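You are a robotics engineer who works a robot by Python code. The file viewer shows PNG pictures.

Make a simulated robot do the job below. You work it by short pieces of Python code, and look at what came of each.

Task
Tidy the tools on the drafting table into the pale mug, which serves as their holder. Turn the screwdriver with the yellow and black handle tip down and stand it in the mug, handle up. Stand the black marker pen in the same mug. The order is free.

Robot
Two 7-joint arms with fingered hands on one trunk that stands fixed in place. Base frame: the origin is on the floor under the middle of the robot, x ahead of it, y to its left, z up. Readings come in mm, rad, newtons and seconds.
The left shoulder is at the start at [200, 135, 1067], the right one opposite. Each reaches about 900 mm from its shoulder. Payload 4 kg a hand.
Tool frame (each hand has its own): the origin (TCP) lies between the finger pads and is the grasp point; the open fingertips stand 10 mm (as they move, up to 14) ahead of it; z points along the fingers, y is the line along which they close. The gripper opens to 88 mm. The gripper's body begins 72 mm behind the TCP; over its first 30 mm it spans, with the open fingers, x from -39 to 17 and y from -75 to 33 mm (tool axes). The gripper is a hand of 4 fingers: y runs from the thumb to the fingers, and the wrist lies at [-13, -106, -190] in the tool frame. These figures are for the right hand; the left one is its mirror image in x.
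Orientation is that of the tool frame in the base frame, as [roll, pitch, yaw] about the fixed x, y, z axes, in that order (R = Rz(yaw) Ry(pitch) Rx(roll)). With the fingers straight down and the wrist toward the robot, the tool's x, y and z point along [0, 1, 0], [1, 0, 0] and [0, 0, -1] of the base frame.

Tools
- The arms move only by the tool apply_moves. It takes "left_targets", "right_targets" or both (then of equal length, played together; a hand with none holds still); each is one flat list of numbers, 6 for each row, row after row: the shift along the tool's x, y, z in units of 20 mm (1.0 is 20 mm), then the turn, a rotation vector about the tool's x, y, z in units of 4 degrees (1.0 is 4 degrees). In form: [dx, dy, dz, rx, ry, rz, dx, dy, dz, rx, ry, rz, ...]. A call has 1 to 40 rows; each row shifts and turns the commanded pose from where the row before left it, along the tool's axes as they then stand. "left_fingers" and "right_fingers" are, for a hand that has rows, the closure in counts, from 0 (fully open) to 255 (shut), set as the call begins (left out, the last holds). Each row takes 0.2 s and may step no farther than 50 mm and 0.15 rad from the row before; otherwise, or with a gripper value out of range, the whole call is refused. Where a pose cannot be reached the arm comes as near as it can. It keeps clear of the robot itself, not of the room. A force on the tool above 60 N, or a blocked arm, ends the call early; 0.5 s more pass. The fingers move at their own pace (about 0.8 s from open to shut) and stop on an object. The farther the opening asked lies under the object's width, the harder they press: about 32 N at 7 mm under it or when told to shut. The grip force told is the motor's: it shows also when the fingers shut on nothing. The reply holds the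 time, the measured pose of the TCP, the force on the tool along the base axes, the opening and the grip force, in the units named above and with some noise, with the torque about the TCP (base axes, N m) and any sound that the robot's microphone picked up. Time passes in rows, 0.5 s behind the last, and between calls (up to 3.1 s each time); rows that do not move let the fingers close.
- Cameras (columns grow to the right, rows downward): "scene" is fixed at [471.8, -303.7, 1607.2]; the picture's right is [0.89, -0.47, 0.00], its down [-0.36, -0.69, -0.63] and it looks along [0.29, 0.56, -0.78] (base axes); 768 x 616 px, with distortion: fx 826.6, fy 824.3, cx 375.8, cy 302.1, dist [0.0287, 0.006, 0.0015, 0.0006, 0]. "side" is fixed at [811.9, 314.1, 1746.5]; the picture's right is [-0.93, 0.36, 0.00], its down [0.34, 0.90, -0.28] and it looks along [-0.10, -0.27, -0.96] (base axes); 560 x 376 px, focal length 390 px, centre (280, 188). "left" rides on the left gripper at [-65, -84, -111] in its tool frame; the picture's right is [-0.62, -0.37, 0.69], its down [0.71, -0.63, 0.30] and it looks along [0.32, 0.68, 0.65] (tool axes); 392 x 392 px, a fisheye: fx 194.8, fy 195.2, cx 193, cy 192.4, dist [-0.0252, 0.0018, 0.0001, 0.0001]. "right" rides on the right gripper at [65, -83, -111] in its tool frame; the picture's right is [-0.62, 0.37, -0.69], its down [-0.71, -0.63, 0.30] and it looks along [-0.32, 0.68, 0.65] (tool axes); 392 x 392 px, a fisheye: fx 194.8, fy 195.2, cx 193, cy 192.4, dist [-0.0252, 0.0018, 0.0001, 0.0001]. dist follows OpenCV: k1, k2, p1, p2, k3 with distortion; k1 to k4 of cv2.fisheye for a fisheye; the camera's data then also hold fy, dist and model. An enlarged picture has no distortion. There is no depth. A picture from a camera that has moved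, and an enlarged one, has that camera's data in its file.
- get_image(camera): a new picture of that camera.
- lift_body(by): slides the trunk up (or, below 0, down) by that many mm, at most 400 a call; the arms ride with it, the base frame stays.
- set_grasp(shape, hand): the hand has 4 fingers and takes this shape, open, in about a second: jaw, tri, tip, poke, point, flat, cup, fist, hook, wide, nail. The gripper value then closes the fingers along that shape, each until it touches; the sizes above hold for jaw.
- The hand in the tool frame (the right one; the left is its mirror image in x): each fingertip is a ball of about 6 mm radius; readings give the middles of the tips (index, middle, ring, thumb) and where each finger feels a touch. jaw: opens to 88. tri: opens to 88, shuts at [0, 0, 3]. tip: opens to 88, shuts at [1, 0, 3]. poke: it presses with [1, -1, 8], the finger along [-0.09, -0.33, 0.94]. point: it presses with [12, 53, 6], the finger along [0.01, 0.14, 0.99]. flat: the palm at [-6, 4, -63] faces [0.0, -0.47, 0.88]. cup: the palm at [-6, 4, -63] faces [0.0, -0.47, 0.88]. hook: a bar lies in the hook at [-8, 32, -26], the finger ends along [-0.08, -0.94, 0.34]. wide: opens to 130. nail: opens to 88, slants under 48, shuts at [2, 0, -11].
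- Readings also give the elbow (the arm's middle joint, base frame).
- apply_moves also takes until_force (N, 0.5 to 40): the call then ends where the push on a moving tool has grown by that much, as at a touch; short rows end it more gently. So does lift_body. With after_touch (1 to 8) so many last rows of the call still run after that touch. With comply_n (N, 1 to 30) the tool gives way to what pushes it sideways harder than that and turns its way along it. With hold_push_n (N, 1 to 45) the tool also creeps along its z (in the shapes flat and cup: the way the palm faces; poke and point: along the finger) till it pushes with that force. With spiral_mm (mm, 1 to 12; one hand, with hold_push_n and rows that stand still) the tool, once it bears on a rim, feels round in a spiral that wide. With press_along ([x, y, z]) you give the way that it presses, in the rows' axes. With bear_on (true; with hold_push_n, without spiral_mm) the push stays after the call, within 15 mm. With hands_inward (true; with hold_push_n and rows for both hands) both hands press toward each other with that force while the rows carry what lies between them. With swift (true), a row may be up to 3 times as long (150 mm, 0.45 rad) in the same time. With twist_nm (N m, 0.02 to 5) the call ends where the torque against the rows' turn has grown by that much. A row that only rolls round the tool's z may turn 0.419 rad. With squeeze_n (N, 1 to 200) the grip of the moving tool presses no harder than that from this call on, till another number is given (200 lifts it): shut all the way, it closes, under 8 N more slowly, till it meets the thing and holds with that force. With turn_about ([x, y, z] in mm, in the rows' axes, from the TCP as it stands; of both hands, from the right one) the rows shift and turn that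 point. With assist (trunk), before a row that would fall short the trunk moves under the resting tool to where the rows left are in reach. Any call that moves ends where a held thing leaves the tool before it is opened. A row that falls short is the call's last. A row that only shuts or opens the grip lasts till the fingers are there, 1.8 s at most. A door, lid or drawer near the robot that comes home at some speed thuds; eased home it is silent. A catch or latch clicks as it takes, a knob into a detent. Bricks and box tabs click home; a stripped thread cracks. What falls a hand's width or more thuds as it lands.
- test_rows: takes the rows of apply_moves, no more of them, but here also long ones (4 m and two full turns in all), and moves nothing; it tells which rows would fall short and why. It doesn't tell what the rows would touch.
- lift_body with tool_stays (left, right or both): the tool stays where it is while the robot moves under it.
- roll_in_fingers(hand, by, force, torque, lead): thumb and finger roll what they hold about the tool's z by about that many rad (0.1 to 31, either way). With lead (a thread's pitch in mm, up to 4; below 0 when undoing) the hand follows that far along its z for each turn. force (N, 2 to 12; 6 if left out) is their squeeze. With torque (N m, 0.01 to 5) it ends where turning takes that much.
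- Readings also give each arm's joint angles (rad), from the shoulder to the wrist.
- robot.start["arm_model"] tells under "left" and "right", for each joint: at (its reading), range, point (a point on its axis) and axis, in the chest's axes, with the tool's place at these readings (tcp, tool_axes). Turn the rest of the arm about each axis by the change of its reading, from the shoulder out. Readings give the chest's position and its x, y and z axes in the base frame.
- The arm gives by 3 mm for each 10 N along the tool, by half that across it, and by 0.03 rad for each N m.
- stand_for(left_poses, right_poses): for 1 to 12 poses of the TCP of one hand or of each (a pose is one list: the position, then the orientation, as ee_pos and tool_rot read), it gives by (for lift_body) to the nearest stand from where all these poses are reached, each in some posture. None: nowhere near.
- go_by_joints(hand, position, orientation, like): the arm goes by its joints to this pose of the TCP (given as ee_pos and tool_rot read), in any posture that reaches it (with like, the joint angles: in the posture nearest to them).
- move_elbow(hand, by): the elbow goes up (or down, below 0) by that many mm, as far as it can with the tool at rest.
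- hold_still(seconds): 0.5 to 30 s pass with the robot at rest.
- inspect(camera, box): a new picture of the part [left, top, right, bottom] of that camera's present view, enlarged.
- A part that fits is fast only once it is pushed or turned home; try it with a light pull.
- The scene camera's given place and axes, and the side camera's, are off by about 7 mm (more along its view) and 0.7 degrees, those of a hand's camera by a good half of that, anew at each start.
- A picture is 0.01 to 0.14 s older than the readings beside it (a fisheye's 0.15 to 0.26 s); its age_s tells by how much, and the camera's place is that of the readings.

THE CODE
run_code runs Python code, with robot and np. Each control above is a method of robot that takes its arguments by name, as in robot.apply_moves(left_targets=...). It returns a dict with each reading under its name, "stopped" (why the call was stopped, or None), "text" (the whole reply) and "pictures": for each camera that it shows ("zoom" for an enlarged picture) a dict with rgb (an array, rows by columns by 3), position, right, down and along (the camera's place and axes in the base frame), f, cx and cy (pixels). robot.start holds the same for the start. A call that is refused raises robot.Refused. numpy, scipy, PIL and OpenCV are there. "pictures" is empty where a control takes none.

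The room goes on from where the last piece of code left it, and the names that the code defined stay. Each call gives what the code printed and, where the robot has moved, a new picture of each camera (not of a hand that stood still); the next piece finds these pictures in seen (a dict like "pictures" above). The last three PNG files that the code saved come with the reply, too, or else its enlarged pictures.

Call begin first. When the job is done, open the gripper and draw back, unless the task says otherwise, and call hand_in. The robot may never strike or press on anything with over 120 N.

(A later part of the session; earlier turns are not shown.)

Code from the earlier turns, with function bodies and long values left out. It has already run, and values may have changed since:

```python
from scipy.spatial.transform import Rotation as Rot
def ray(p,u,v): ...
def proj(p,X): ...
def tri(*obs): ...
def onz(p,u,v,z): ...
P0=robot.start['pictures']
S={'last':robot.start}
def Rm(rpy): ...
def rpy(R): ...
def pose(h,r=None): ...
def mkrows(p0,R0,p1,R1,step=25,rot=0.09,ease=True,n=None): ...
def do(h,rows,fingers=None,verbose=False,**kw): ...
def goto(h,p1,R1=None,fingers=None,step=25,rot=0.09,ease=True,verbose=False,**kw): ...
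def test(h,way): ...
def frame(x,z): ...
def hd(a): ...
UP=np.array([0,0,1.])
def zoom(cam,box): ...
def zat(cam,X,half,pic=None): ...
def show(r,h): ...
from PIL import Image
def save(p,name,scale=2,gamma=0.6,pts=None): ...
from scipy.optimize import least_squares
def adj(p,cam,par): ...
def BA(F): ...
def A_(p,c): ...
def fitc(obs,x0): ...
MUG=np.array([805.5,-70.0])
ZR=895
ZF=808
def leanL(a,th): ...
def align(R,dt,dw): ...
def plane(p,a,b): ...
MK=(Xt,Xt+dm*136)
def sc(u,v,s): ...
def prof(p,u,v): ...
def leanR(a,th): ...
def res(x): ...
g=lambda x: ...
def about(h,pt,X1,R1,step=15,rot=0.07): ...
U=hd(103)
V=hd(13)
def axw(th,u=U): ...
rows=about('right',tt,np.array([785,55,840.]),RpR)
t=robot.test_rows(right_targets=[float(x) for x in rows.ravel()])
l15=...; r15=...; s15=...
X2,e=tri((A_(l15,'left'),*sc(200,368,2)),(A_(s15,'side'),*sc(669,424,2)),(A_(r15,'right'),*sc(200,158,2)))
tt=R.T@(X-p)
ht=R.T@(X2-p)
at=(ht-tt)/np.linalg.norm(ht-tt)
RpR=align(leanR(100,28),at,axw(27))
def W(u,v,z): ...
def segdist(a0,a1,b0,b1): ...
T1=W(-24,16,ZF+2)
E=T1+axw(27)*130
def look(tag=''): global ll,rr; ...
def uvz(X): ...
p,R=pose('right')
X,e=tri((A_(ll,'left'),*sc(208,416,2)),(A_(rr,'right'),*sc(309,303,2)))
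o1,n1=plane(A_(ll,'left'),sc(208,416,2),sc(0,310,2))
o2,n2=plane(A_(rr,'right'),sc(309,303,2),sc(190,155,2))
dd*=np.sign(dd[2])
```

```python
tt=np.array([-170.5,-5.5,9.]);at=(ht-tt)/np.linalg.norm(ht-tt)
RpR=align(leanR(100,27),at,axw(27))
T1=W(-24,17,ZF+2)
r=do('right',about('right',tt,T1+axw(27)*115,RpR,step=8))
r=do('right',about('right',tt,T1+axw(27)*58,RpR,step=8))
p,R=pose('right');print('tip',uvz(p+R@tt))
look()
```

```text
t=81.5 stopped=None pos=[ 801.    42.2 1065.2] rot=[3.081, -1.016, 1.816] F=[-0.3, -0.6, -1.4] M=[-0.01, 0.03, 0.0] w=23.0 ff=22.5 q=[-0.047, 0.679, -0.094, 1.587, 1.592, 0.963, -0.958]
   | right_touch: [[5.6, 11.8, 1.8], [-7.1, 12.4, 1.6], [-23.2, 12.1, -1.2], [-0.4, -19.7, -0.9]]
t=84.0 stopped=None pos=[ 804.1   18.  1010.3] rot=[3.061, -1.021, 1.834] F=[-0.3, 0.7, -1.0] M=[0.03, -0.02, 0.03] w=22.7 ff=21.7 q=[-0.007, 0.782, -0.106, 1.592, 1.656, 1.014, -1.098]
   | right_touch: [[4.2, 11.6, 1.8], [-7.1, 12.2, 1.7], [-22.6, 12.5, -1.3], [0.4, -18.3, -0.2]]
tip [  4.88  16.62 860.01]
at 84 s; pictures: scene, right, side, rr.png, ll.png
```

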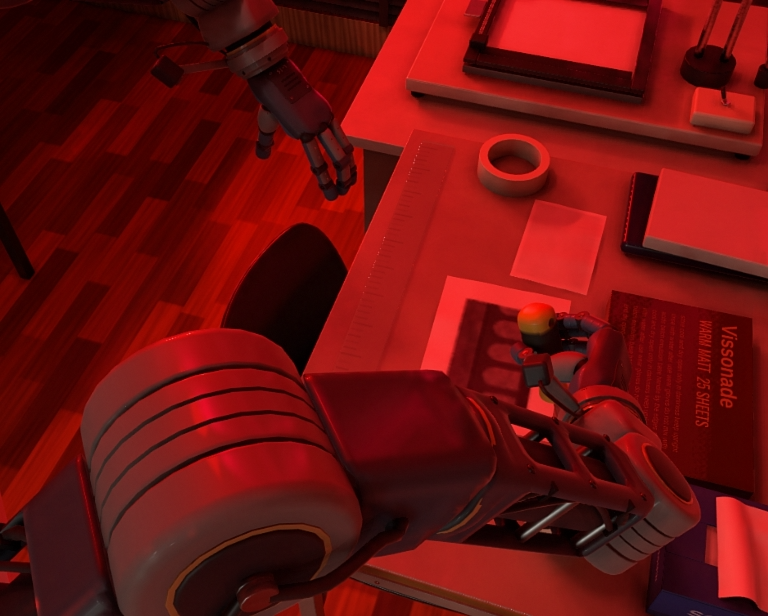

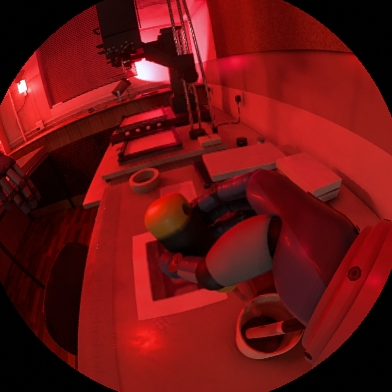

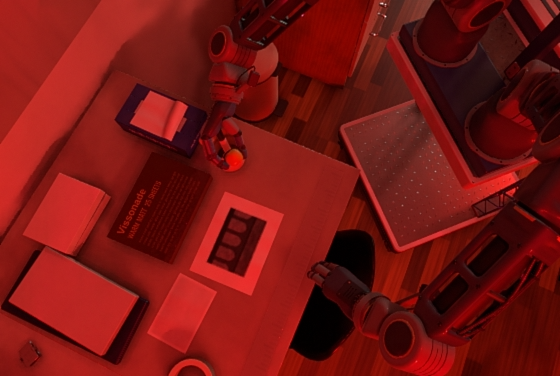

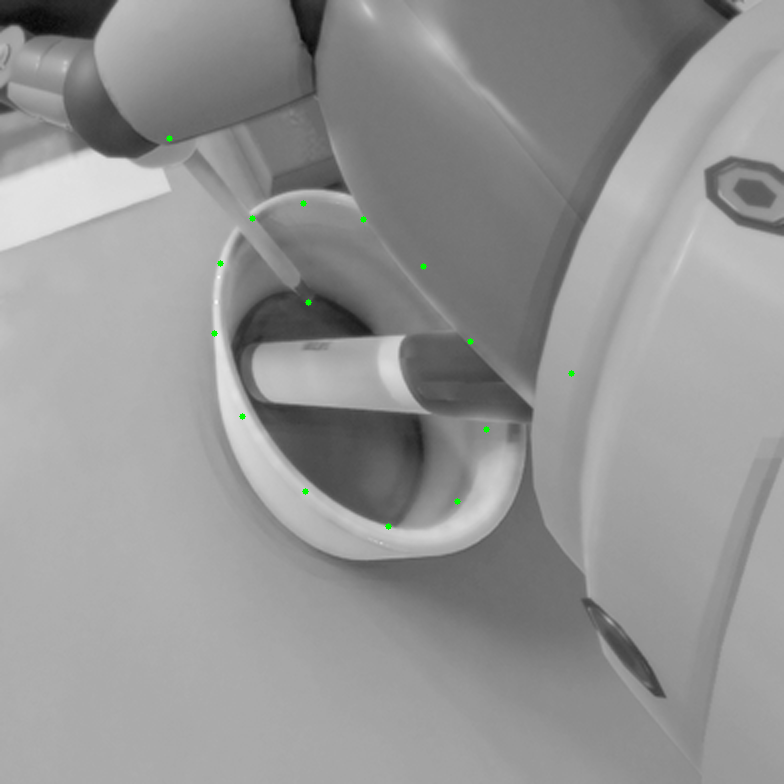

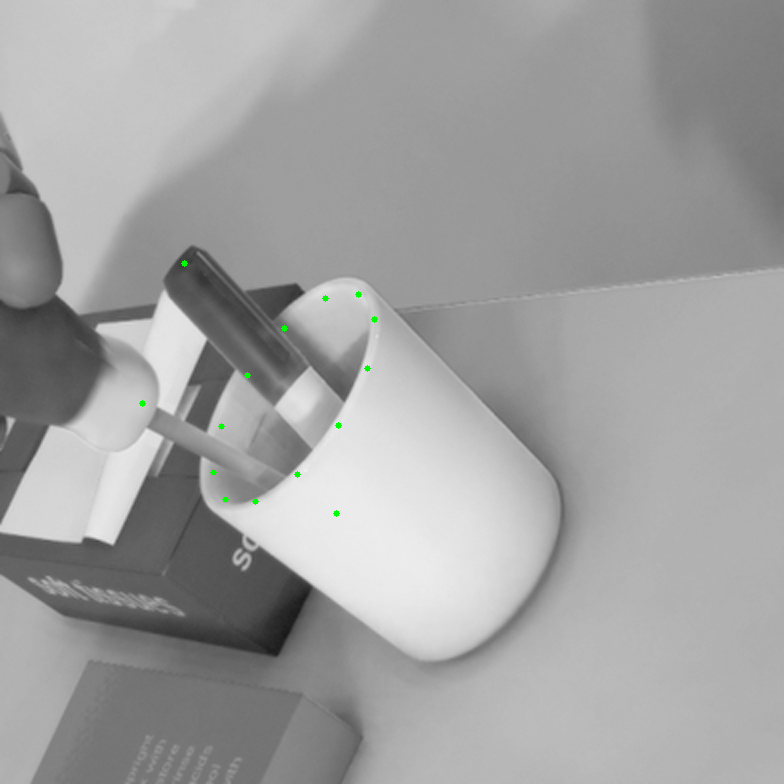

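```python
RpR=align(leanR(100,27.5),at,axw(27.5))
T2=W(-28,8,ZF)
r=do('right',about('right',tt,W(-27,15,ZF)+axw(27.5)*30,RpR,step=6))
r=do('right',about('right',tt,T2+axw(27.5)*26,RpR,step=2))
p,R=pose('right');print('tip',uvz(p+R@tt))
look()
```

```text
t=85.6 stopped=None pos=[808.1   2.1 982.5] rot=[3.074, -1.001, 1.823] F=[0.4, 0.0, -0.5] M=[0.06, -0.04, 0.0] w=23.5 ff=22.1 q=[0.017, 0.833, -0.112, 1.574, 1.653, 1.025, -1.14]
   | right_touch: [[6.7, 11.8, 1.1], [-7.2, 12.1, 2.0], [-22.4, 11.0, -0.7], [-0.1, -19.1, -2.0]]
t=87.1 stopped=None pos=[800.3  -2.3 980.2] rot=[3.062, -1.007, 1.835] F=[-0.5, 0.2, -0.8] M=[0.04, 0.0, 0.01] w=23.4 ff=22.4 q=[0.03, 0.826, -0.105, 1.607, 1.665, 1.035, -1.173]
   | right_touch: [[6.0, 13.2, 0.6], [-7.2, 12.2, 2.0], [-22.2, 10.6, -1.3], [0.4, -18.9, -0.9]]
tip [-16.15   8.5  831.06]
at 87 s; pictures: scene, right, side, rr.png, ll.png
```

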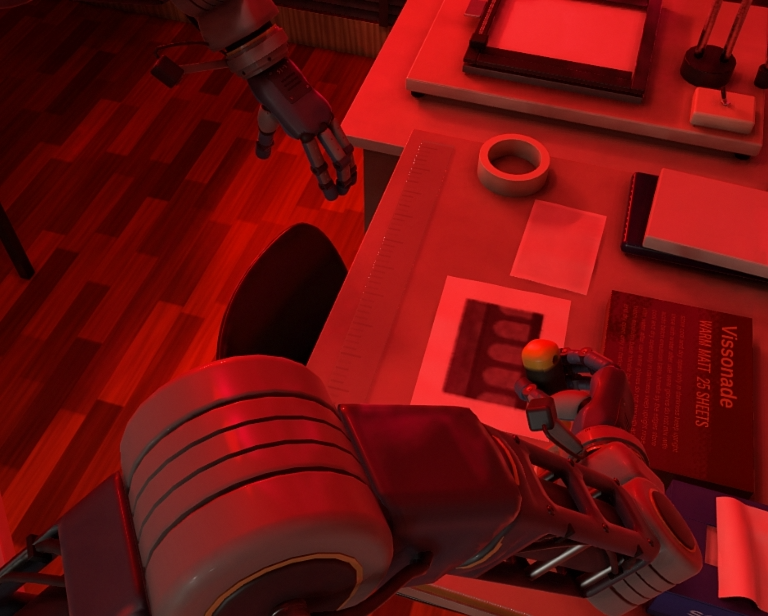

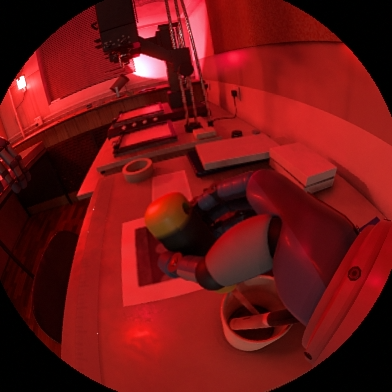

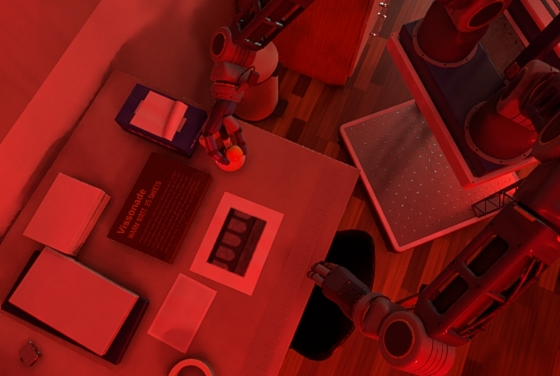

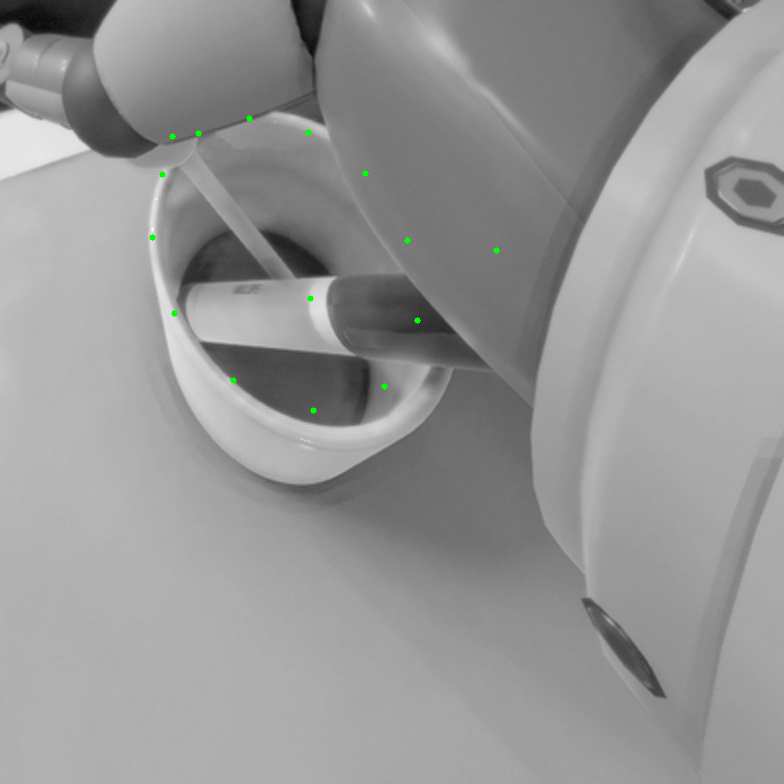

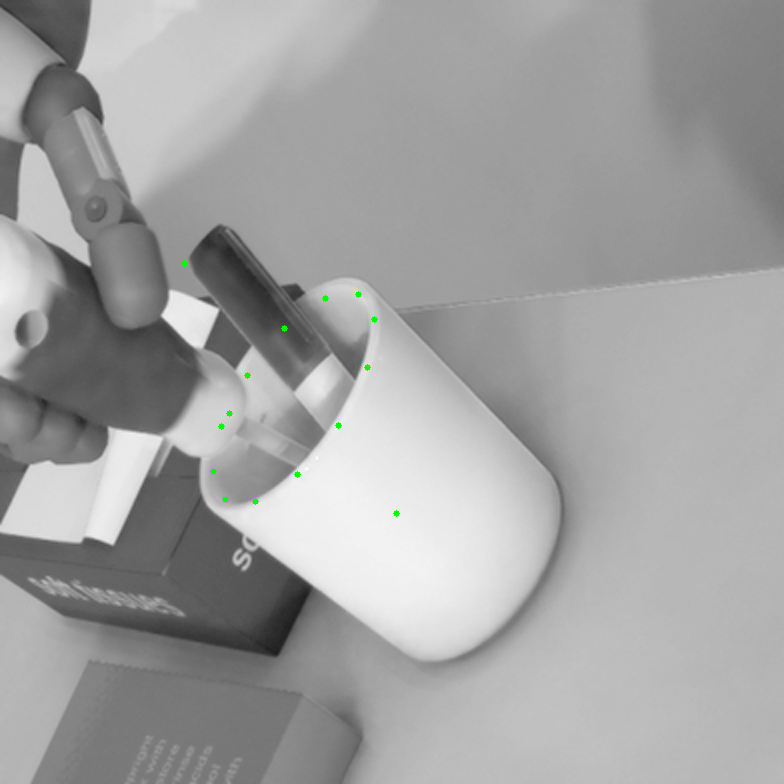

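```python
RpR=align(leanR(100,27),at,axw(27))
T2=W(-27,7.5,ZF)
r=do('right',about('right',tt,T2+axw(27)*12,RpR,step=4))
p,R=pose('right');print('tip',uvz(p+R@tt))
rows=mkrows(p,R,T2+np.array([0,0,-5.])-RpR@tt,RpR,step=1.5,ease=False)
r=do('right',rows,until_force=2)
p,R=pose('right');print('tip',uvz(p+R@tt))
look()
```

```text
t=88.5 stopped=None pos=[801.9  -9.3 967.8] rot=[3.08, -1.016, 1.813] F=[-0.4, 0.6, -1.3] M=[0.04, 0.01, -0.02] w=23.4 ff=21.8 q=[0.044, 0.853, -0.103, 1.599, 1.669, 1.044, -1.182]
   | right_touch: [[6.2, 12.6, 1.6], [-8.0, 12.2, 2.1], [-23.2, 11.1, -1.1], [-0.4, -17.9, -0.8]]
tip [-22.     6.47 817.96]
t=91.0 stopped=None pos=[803.8 -13.6 953.1] rot=[3.07, -1.012, 1.822] F=[-0.2, 0.7, -1.6] M=[0.0, -0.01, 0.01] w=23.2 ff=21.7 q=[0.056, 0.885, -0.099, 1.587, 1.677, 1.049, -1.213]
   | right_touch: [[5.9, 12.5, 2.4], [-8.3, 12.0, 3.3], [-22.0, 10.9, -1.0], [0.9, -17.4, -1.2]]
tip [-27.2    8.19 803.57]
at 91 s; pictures: scene, right, side, rr.png, ll.png
```

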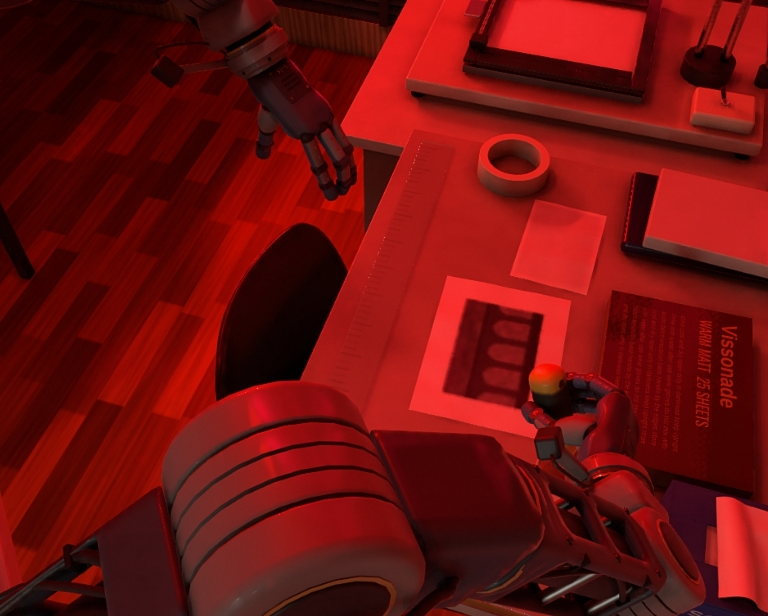

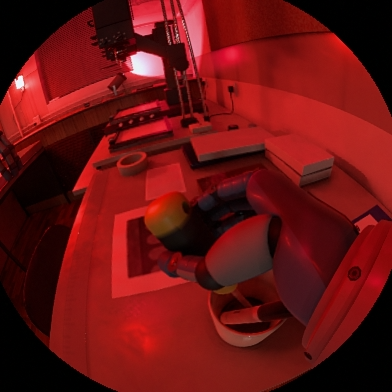

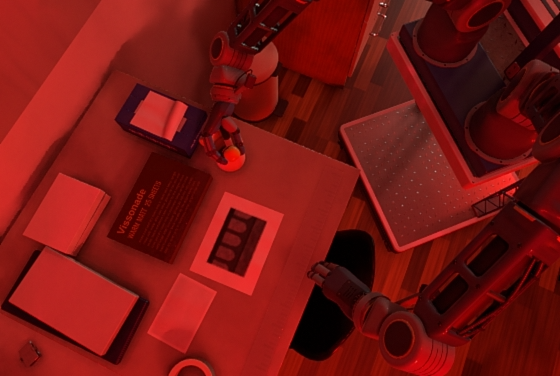

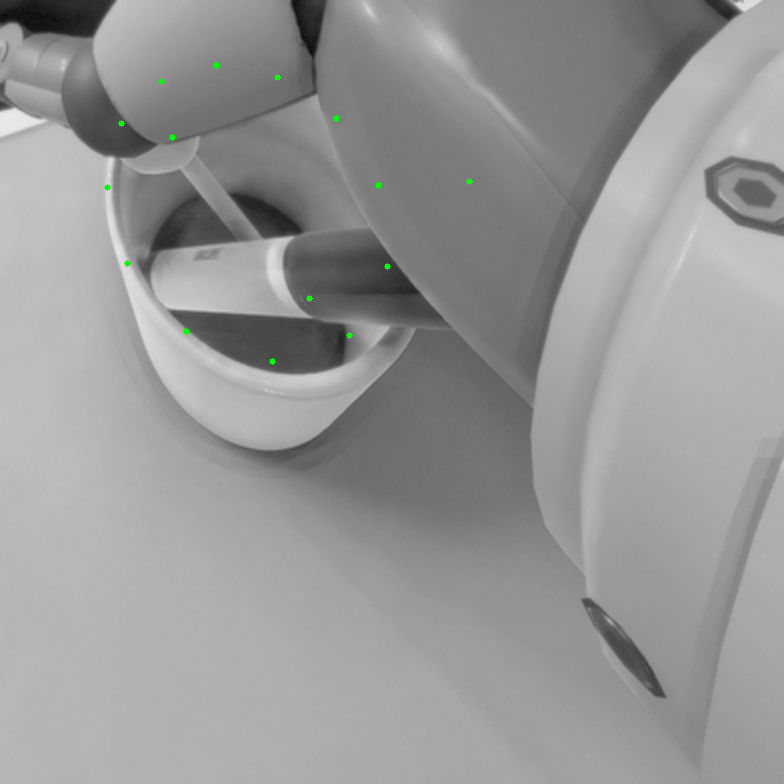

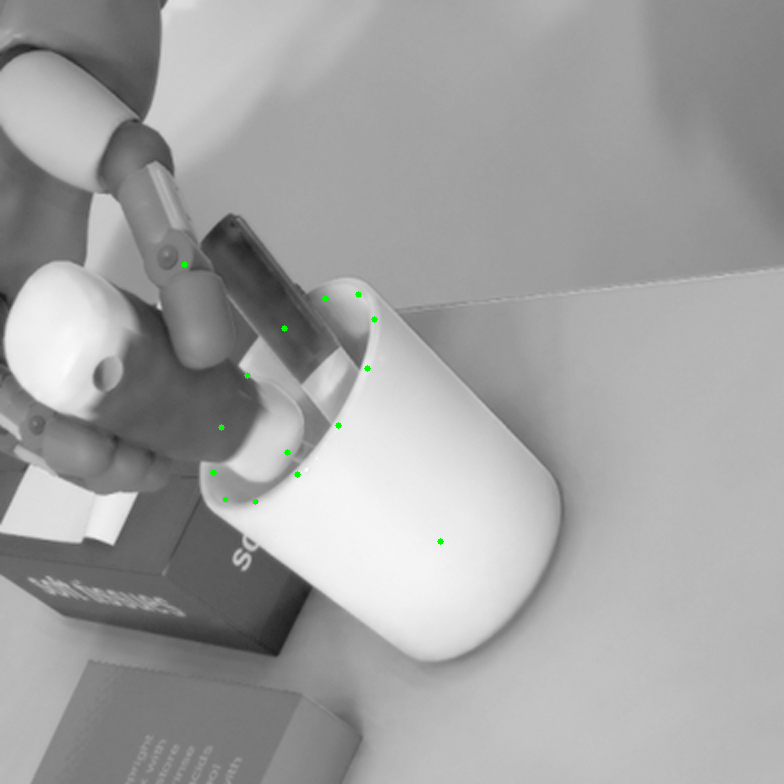

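```python
X,e=tri((A_(ll,'left'),*sc(272,435,2)),(A_(rr,'right'),*sc(160,132,2)));print('collar',uvz(X),e,R.T@(X-p))
r=robot.hold_still(seconds=0.5);S['last']=r;show(r,'right')
rows=mkrows(p,R,p+[0,0,-9],R,step=1.0,ease=False)
r=do('right',rows,until_force=1.5)
r=robot.hold_still(seconds=0.5);S['last']=r;show(r,'right')
p,R=pose('right');print('tip',uvz(p+R@tt))
look()
```

```text
collar [ 21.84   5.97 902.05] [0.9, 0.9] [-60.97  -5.78  -1.64]
t=91.5 stopped=None pos=[803.4 -13.8 952.8] rot=[3.07, -1.012, 1.822] F=[-0.6, -0.9, -1.6] M=[0.01, 0.01, 0.01] w=23.2 ff=21.9 q=[0.056, 0.885, -0.099, 1.587, 1.677, 1.049, -1.213]
   | left_mean force: [0.05, 0.07, -0.3]
   | right_mean force: [0.26, 0.22, -1.06]
   | right_touch: [[6.9, 13.2, 1.8], [-8.4, 12.4, 2.4], [-22.0, 11.4, -1.6], [0.6, -18.4, -1.0]]
t=93.1 stopped=stopped in row 6 (right hand): the force on the tool changed by as much as was asked; the commanded pose now lies on the row's line, as far along as the tool got pos=[804.3 -14.7 949.5] rot=[3.07, -1.012, 1.822] F=[-0.2, -0.9, -0.6] M=[-0.03, -0.02, 0.0] w=21.6 ff=21.8 q=[0.056, 0.894, -0.098, 1.583, 1.681, 1.047, -1.22]
   | right_touch: [[6.5, 13.3, 1.1], [-9.7, 11.8, 1.5], [-21.2, 11.1, -0.8], [-0.6, -18.8, -1.3]]
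   | stopped in row 6 (right hand): the force on the tool changed by as much as was asked; the commanded pose now lies on the row's line, as far along as the tool got
t=93.7 stopped=None pos=[804.2 -14.8 949.4] rot=[3.07, -1.012, 1.822] F=[-0.4, 0.2, -0.9] M=[0.01, 0.03, -0.01] w=21.9 ff=22.6 q=[0.056, 0.894, -0.098, 1.585, 1.681, 1.047, -1.22]
   | left_mean force: [0.2, 0.15, 0.1]
   | right_mean force: [0.11, -0.3, -0.6]
   | right_touch: [[6.4, 13.0, 2.2], [-9.9, 12.2, 2.2], [-22.1, 11.9, -2.8], [0.3, -17.1, -1.5]]
tip [-28.46   8.31 799.87]
at 94 s; pictures: scene, right, side, rr.png, ll.png
```

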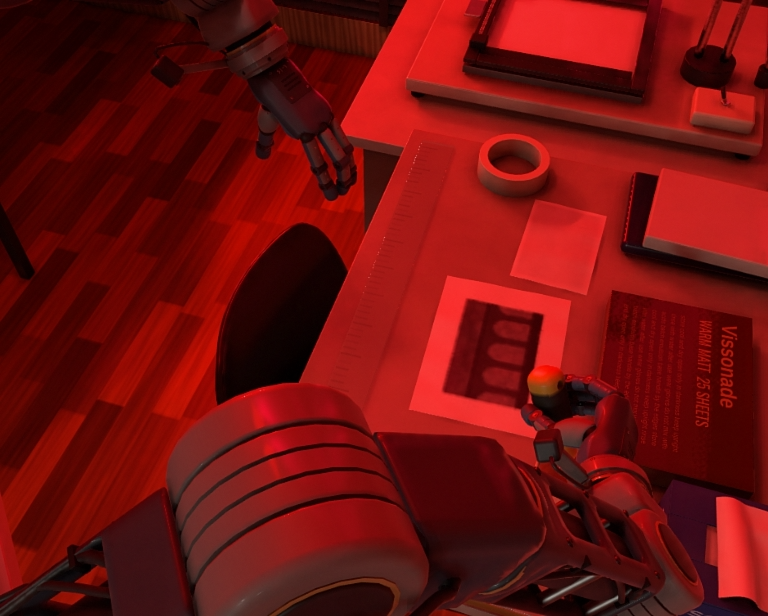

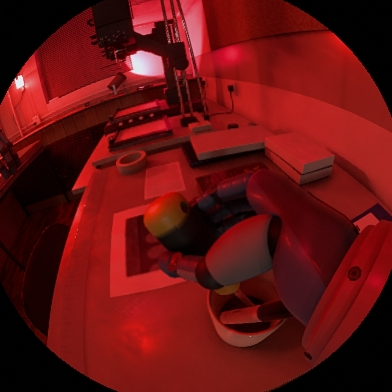

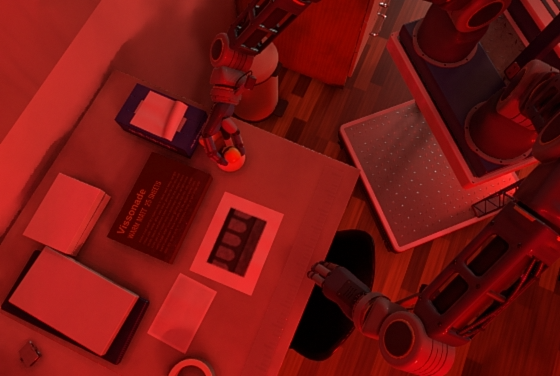

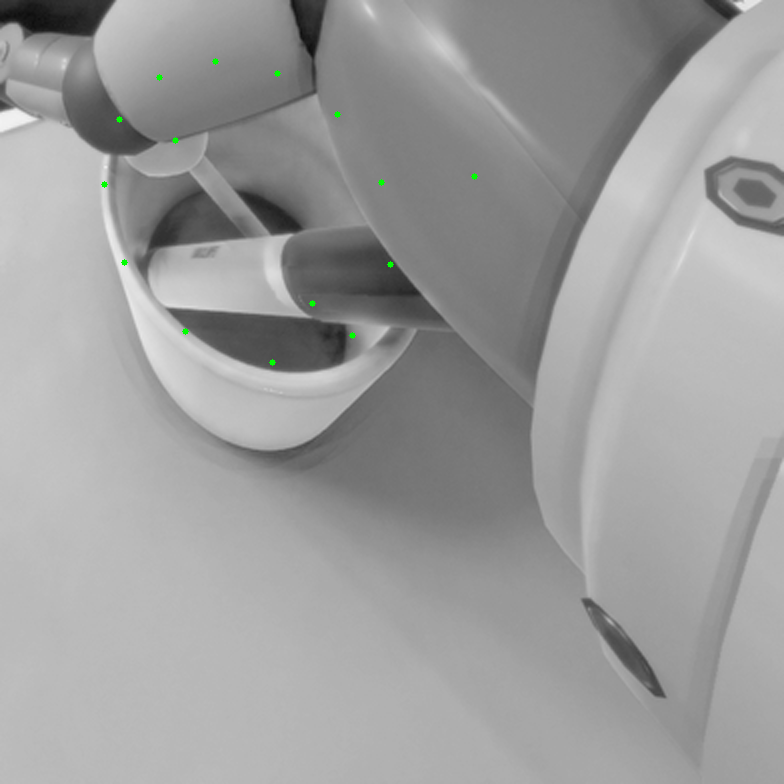

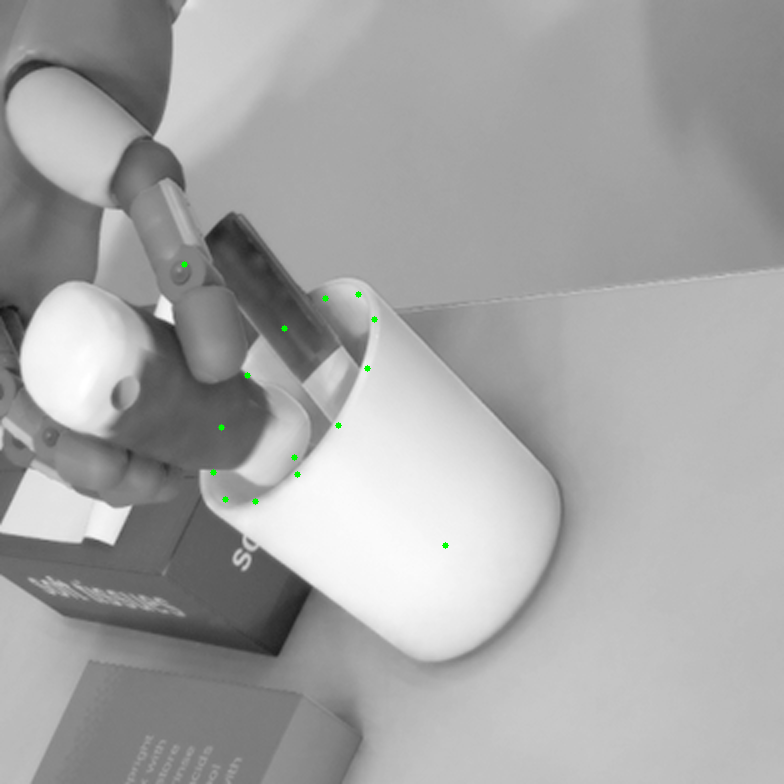

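```python
r=do('right',np.zeros((4,6)),fingers=142)
print(r['right_fingertips'])
look()
```

```text
t=95.2 stopped=None pos=[804.3 -14.7 949.6] rot=[3.07, -1.012, 1.822] F=[-0.1, -0.3, 0.3] M=[-0.01, 0.02, 0.02] w=38.8 ff=0.0 q=[0.056, 0.894, -0.098, 1.583, 1.681, 1.047, -1.22]
   | left_mean force: [-0.18, -0.18, 0.18]
   | right_mean force: [-0.28, -0.09, 0.02]
[[4.9, 24.3, 3.2], [-9.1, 26.3, 2.7], [-21.9, 25.8, 0.8], [0.5, -26.8, 2.7]]
at 95 s; pictures: scene, right, side, rr.png, ll.png
```

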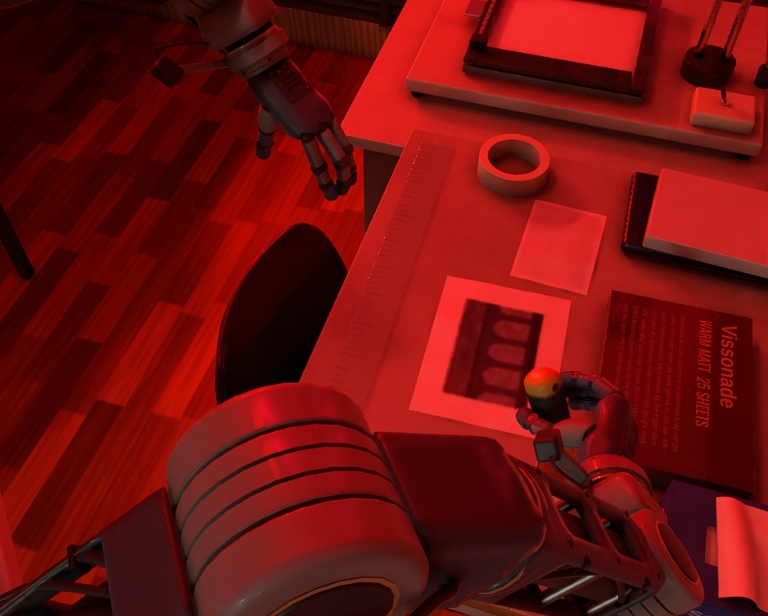

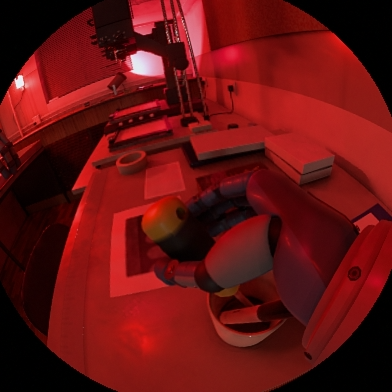

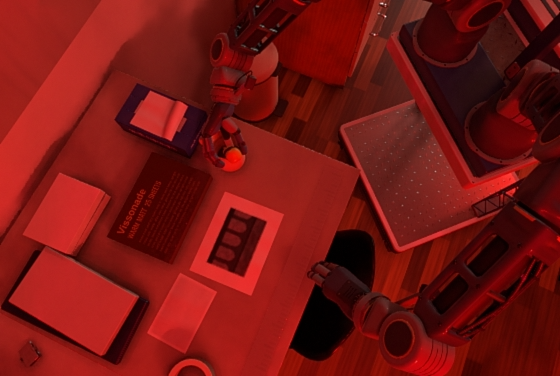

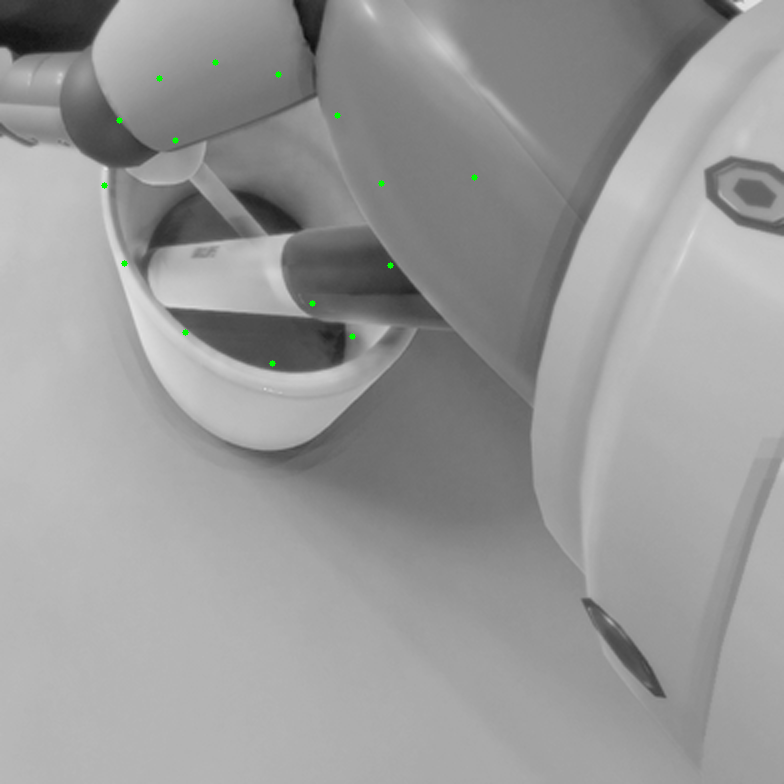

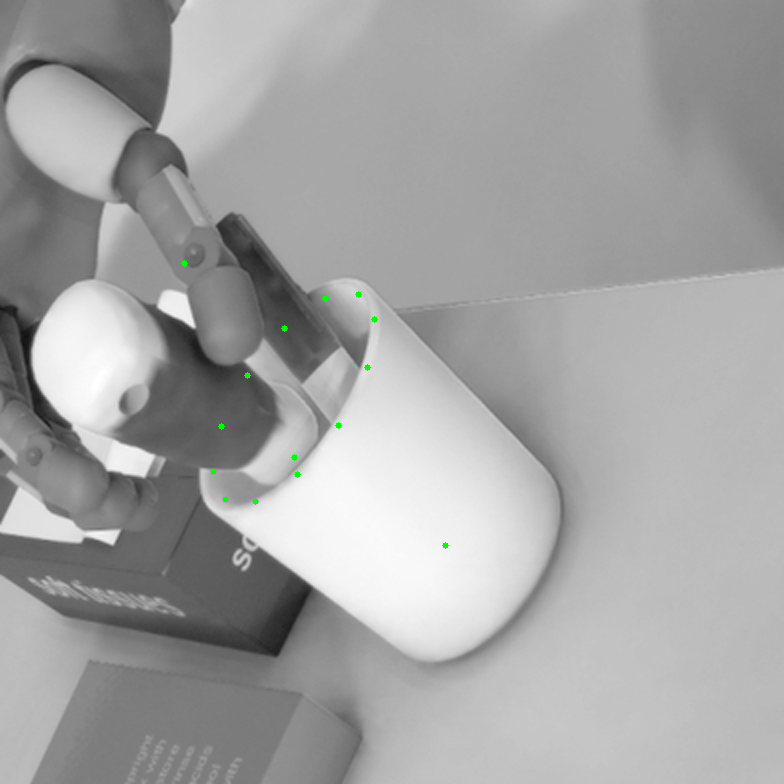

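```python
r=do('right',np.zeros((3,6)),fingers=60)
p,R=pose('right')
r=goto('right',p-R[:,2]*70+[0,0,10],step=10)
p,R=pose('right')
r=goto('right',p+[-40,-40,70],step=20,fingers=0,squeeze_n=200)
t=test('right',[((560,-200,1050),frame(hd(110),-UP))])
if 'every row is in reach' in t['text']:
    r=goto('right',(560,-200,1050),frame(hd(110),-UP))
```

```text
t=96.4 stopped=None pos=[804.3 -14.7 949.7] rot=[3.07, -1.012, 1.822] F=[0.2, 0.3, -0.2] M=[-0.04, 0.0, 0.0] w=67.4 ff=0.1 q=[0.056, 0.894, -0.098, 1.583, 1.681, 1.047, -1.22]
   | left_mean force: [0.17, -0.12, -0.01]
   | right_mean force: [0.28, -0.12, 0.01]
t=98.7 stopped=None pos=[812.6 -72.9 997.3] rot=[3.07, -1.012, 1.822] F=[-0.9, 0.3, 0.7] M=[0.0, 0.02, 0.0] w=67.4 ff=0.0 q=[0.134, 0.846, -0.143, 1.501, 1.552, 1.14, -1.077]
t=100.3 stopped=None pos=[ 772.5 -113.7 1067. ] rot=[3.07, -1.012, 1.822] F=[-0.4, 0.2, -1.5] M=[-0.01, -0.01, 0.01] w=88.0 ff=0.0 q=[0.197, 0.668, -0.178, 1.599, 1.457, 1.223, -1.007]
4 rows
every row is in reach
right fingertips at the last pose, as now bent (base frame): [[605.0, -178.0, 1047.0], [610.0, -191.0, 1046.0], [616.0, -204.0, 1049.0], [513.0, -217.0, 1047.0]]
t=103.6 stopped=None pos=[ 560.7 -199.7 1049.4] rot=[3.137, -0.005, 1.925] F=[-0.8, -0.2, 0.2] M=[-0.01, 0.03, 0.0] w=88.0 ff=0.1 q=[0.047, -0.028, -0.354, 2.344, 0.956, 0.525, -1.534]
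at 104 s; pictures: scene, right, side
```

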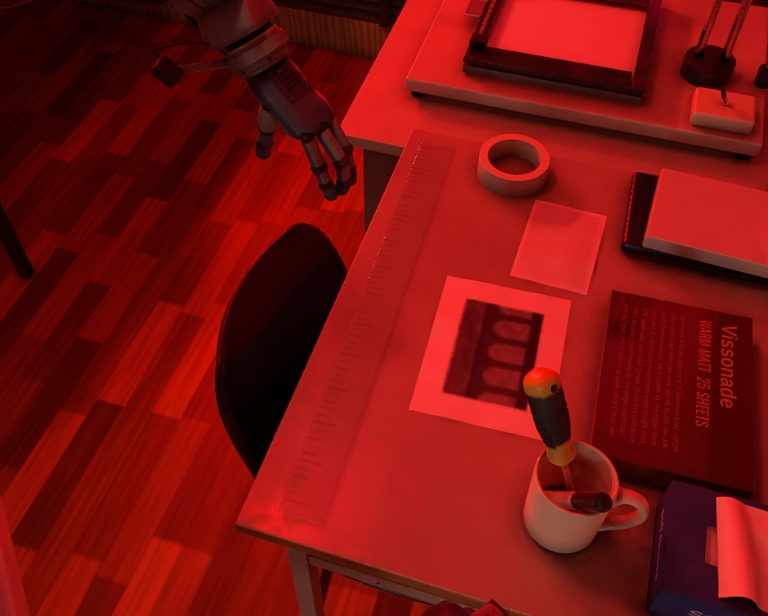

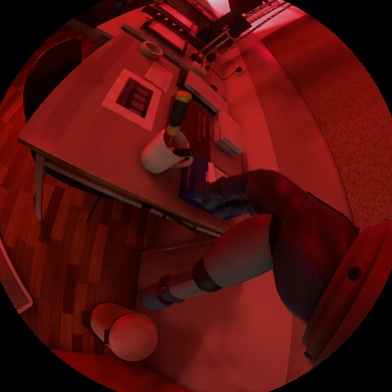

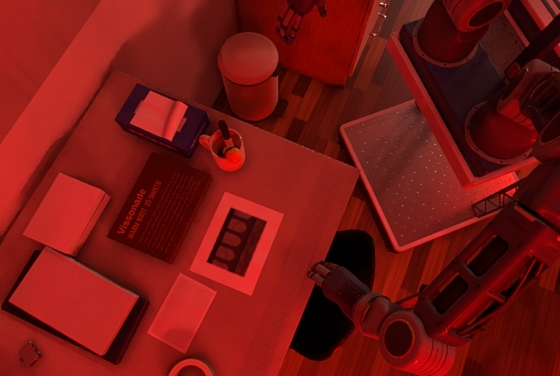

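```python
za=zoom('scene',[480,355,690,565])
r=robot.hold_still(seconds=8);S['last']=r;show(r,'right')
zb=zoom('scene',[480,355,690,565]);sb=zoom('side',[190,110,265,180]);rb=zoom('right',[128,82,218,182])
a=za['rgb'][...,0].astype(float);b=zb['rgb'][...,0].astype(float)
Image.fromarray(np.stack([g(a),g(b),g(b)],-1)).save('d1.png')
save(sb,'sb.png');save(rb,'rb.png')
now=r['pictures']['scene']['rgb'][...,0].astype(float);st=P0['scene']['rgb'][...,0].astype(float)
dfull=np.stack([g(st),g(now),g(now)],-1)
```

```text
t=111.6 stopped=None pos=[ 560.9 -199.8 1049.5] rot=[3.139, -0.007, 1.925] F=[-0.1, -0.6, 0.2] M=[-0.02, -0.03, 0.01] w=88.0 ff=0.0 q=[0.049, -0.026, -0.354, 2.342, 0.955, 0.527, -1.531]
   | left_mean force: [0.04, 0.14, 0.02]
   | right_mean force: [0.01, 0.1, -0.08]
Traceback (most recent call last):
  File "code44", line 8, in <module>
    now=r['pictures']['scene']['rgb'][...,0].astype(float);st=P0['scene']['rgb'][...,0].astype(float)
        ~~~~~~~~~~~~~^^^^^^^^^
KeyError: 'scene'
at 112 s; pictures: scene, side, d1.png, sb.png, rb.png
```

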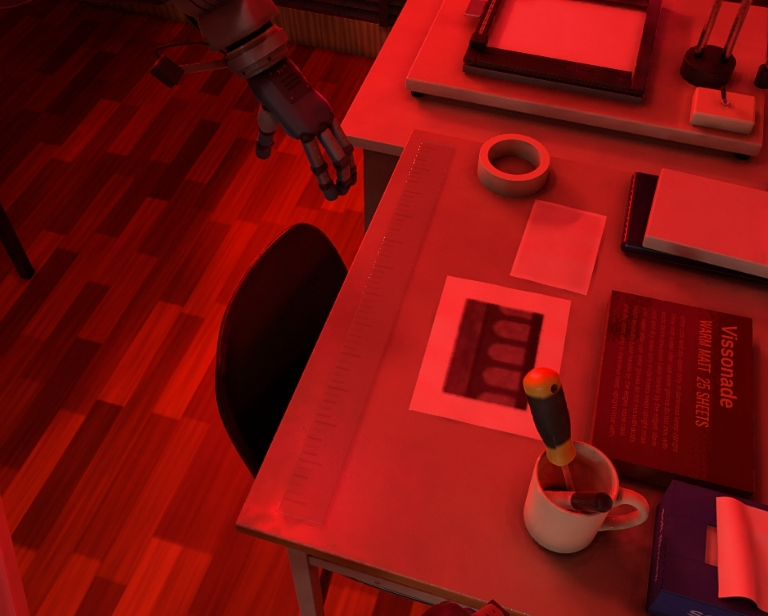

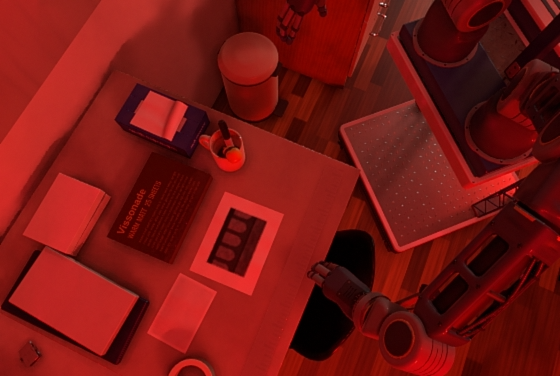

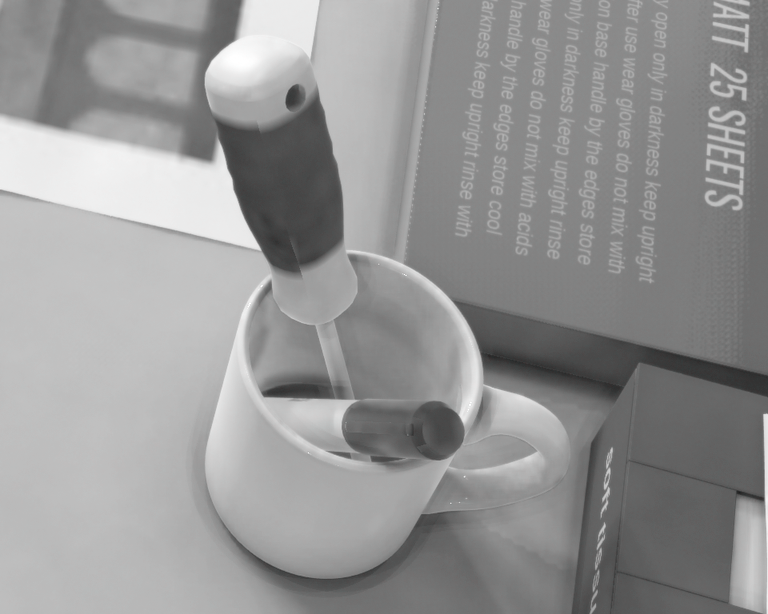

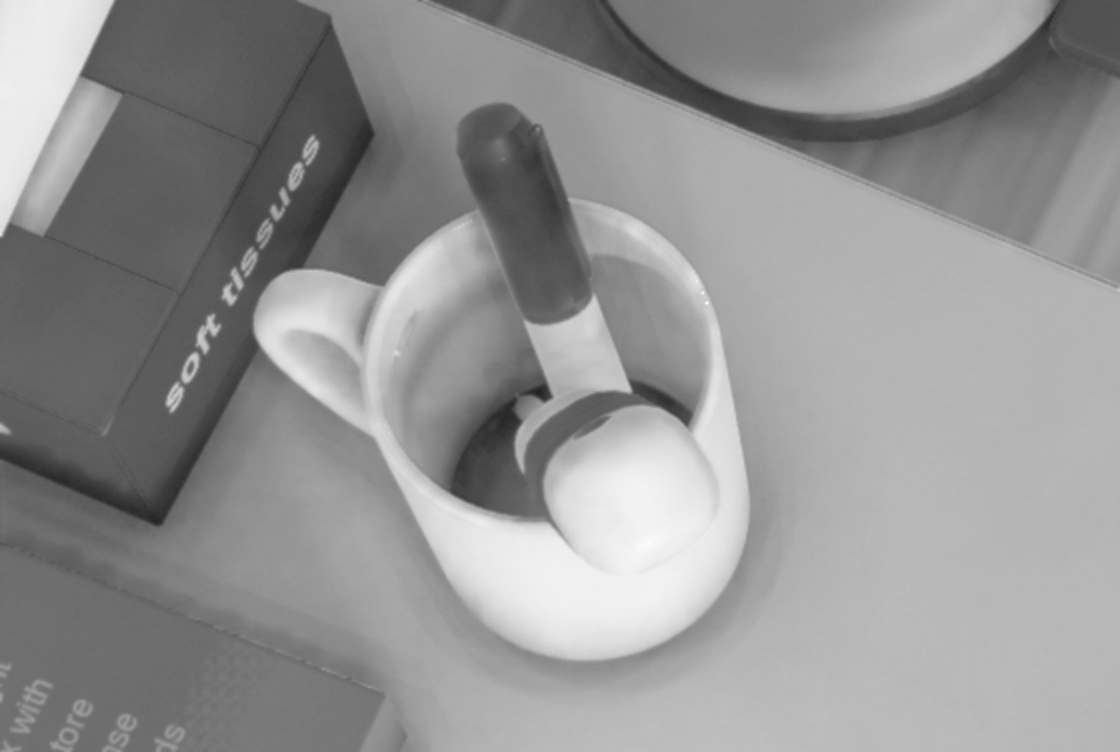

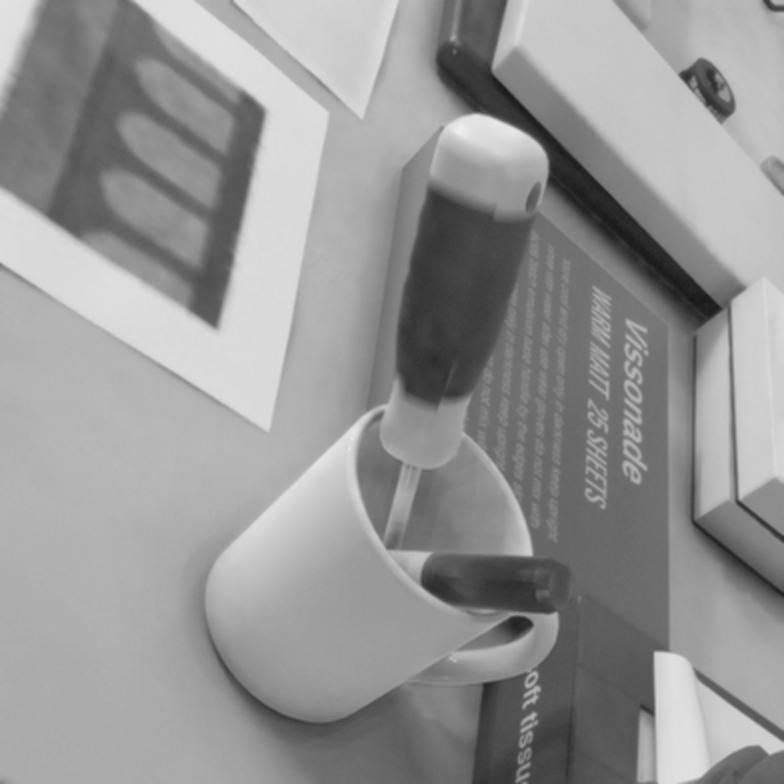

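```python
ZB,SB,RB=A_(zb,'scene'),A_(sb,'side'),A_(rb,'right')
End,e=tri((ZB,259,72),(SB,*sc(630,488,2)),(RB,*sc(490,156,2)));print('handle end',End,e)
o1,n1=plane(ZB,(259,72),(364,457));o2,n2=plane(SB,sc(630,488,2),sc(518,395,2))
dd=np.cross(n1,n2);dd/=np.linalg.norm(dd);dd*=np.sign(dd[2]);print('screwdriver lean',np.degrees(np.arccos(dd[2])),'tip',uvz(End-dd*196))
Mt,e=tri((ZB,440,431),(SB,*sc(489,128,2)));print('marker top',Mt,e)
o1,n1=plane(ZB,(440,431),(320,424));o2,n2=plane(SB,sc(489,128,2),sc(590,390,2))
dm=np.cross(n1,n2);dm/=np.linalg.norm(dm);dm*=np.sign(dm[2]);print('marker lean',np.degrees(np.arccos(dm[2])),'butt',uvz(Mt-dm*136))
now=robot.get_image(camera='scene')['pictures']['scene']['rgb'][...,0].astype(float);st=P0['scene']['rgb'][...,0].astype(float)
Image.fromarray(np.stack([g(st),g(now),g(now)],-1)).save('dfull.png')
```

```text
handle end [798.34  -1.59 975.31] [0.8, 1.2, 0.8]
screwdriver lean 31.690079009457826 tip [-34.35  -0.08 808.54]
marker top [ 798.84 -111.23  925.5 ] [1.1, 1.1]
marker lean 30.642123045858433 butt [ 29.56  -3.59 808.49]
at 112 s; pictures: dfull.png
```

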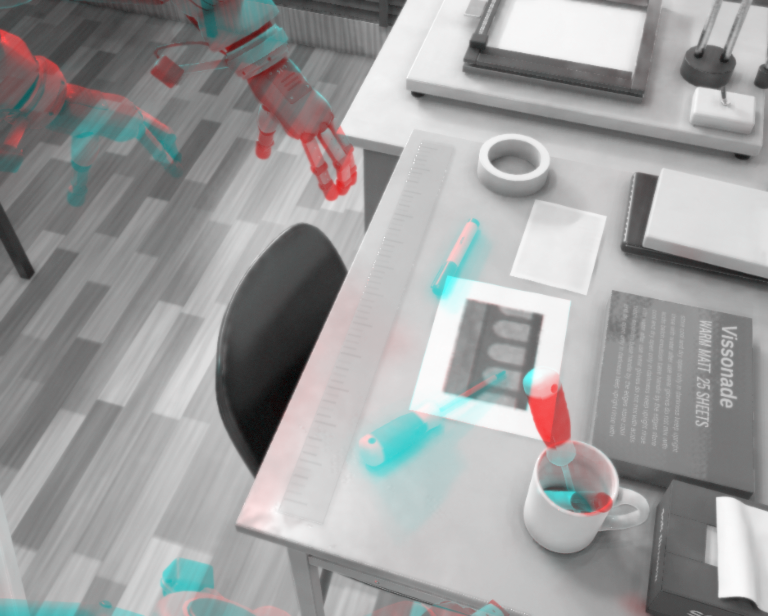

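Request:
hand_in()

```text
Handed in.
```

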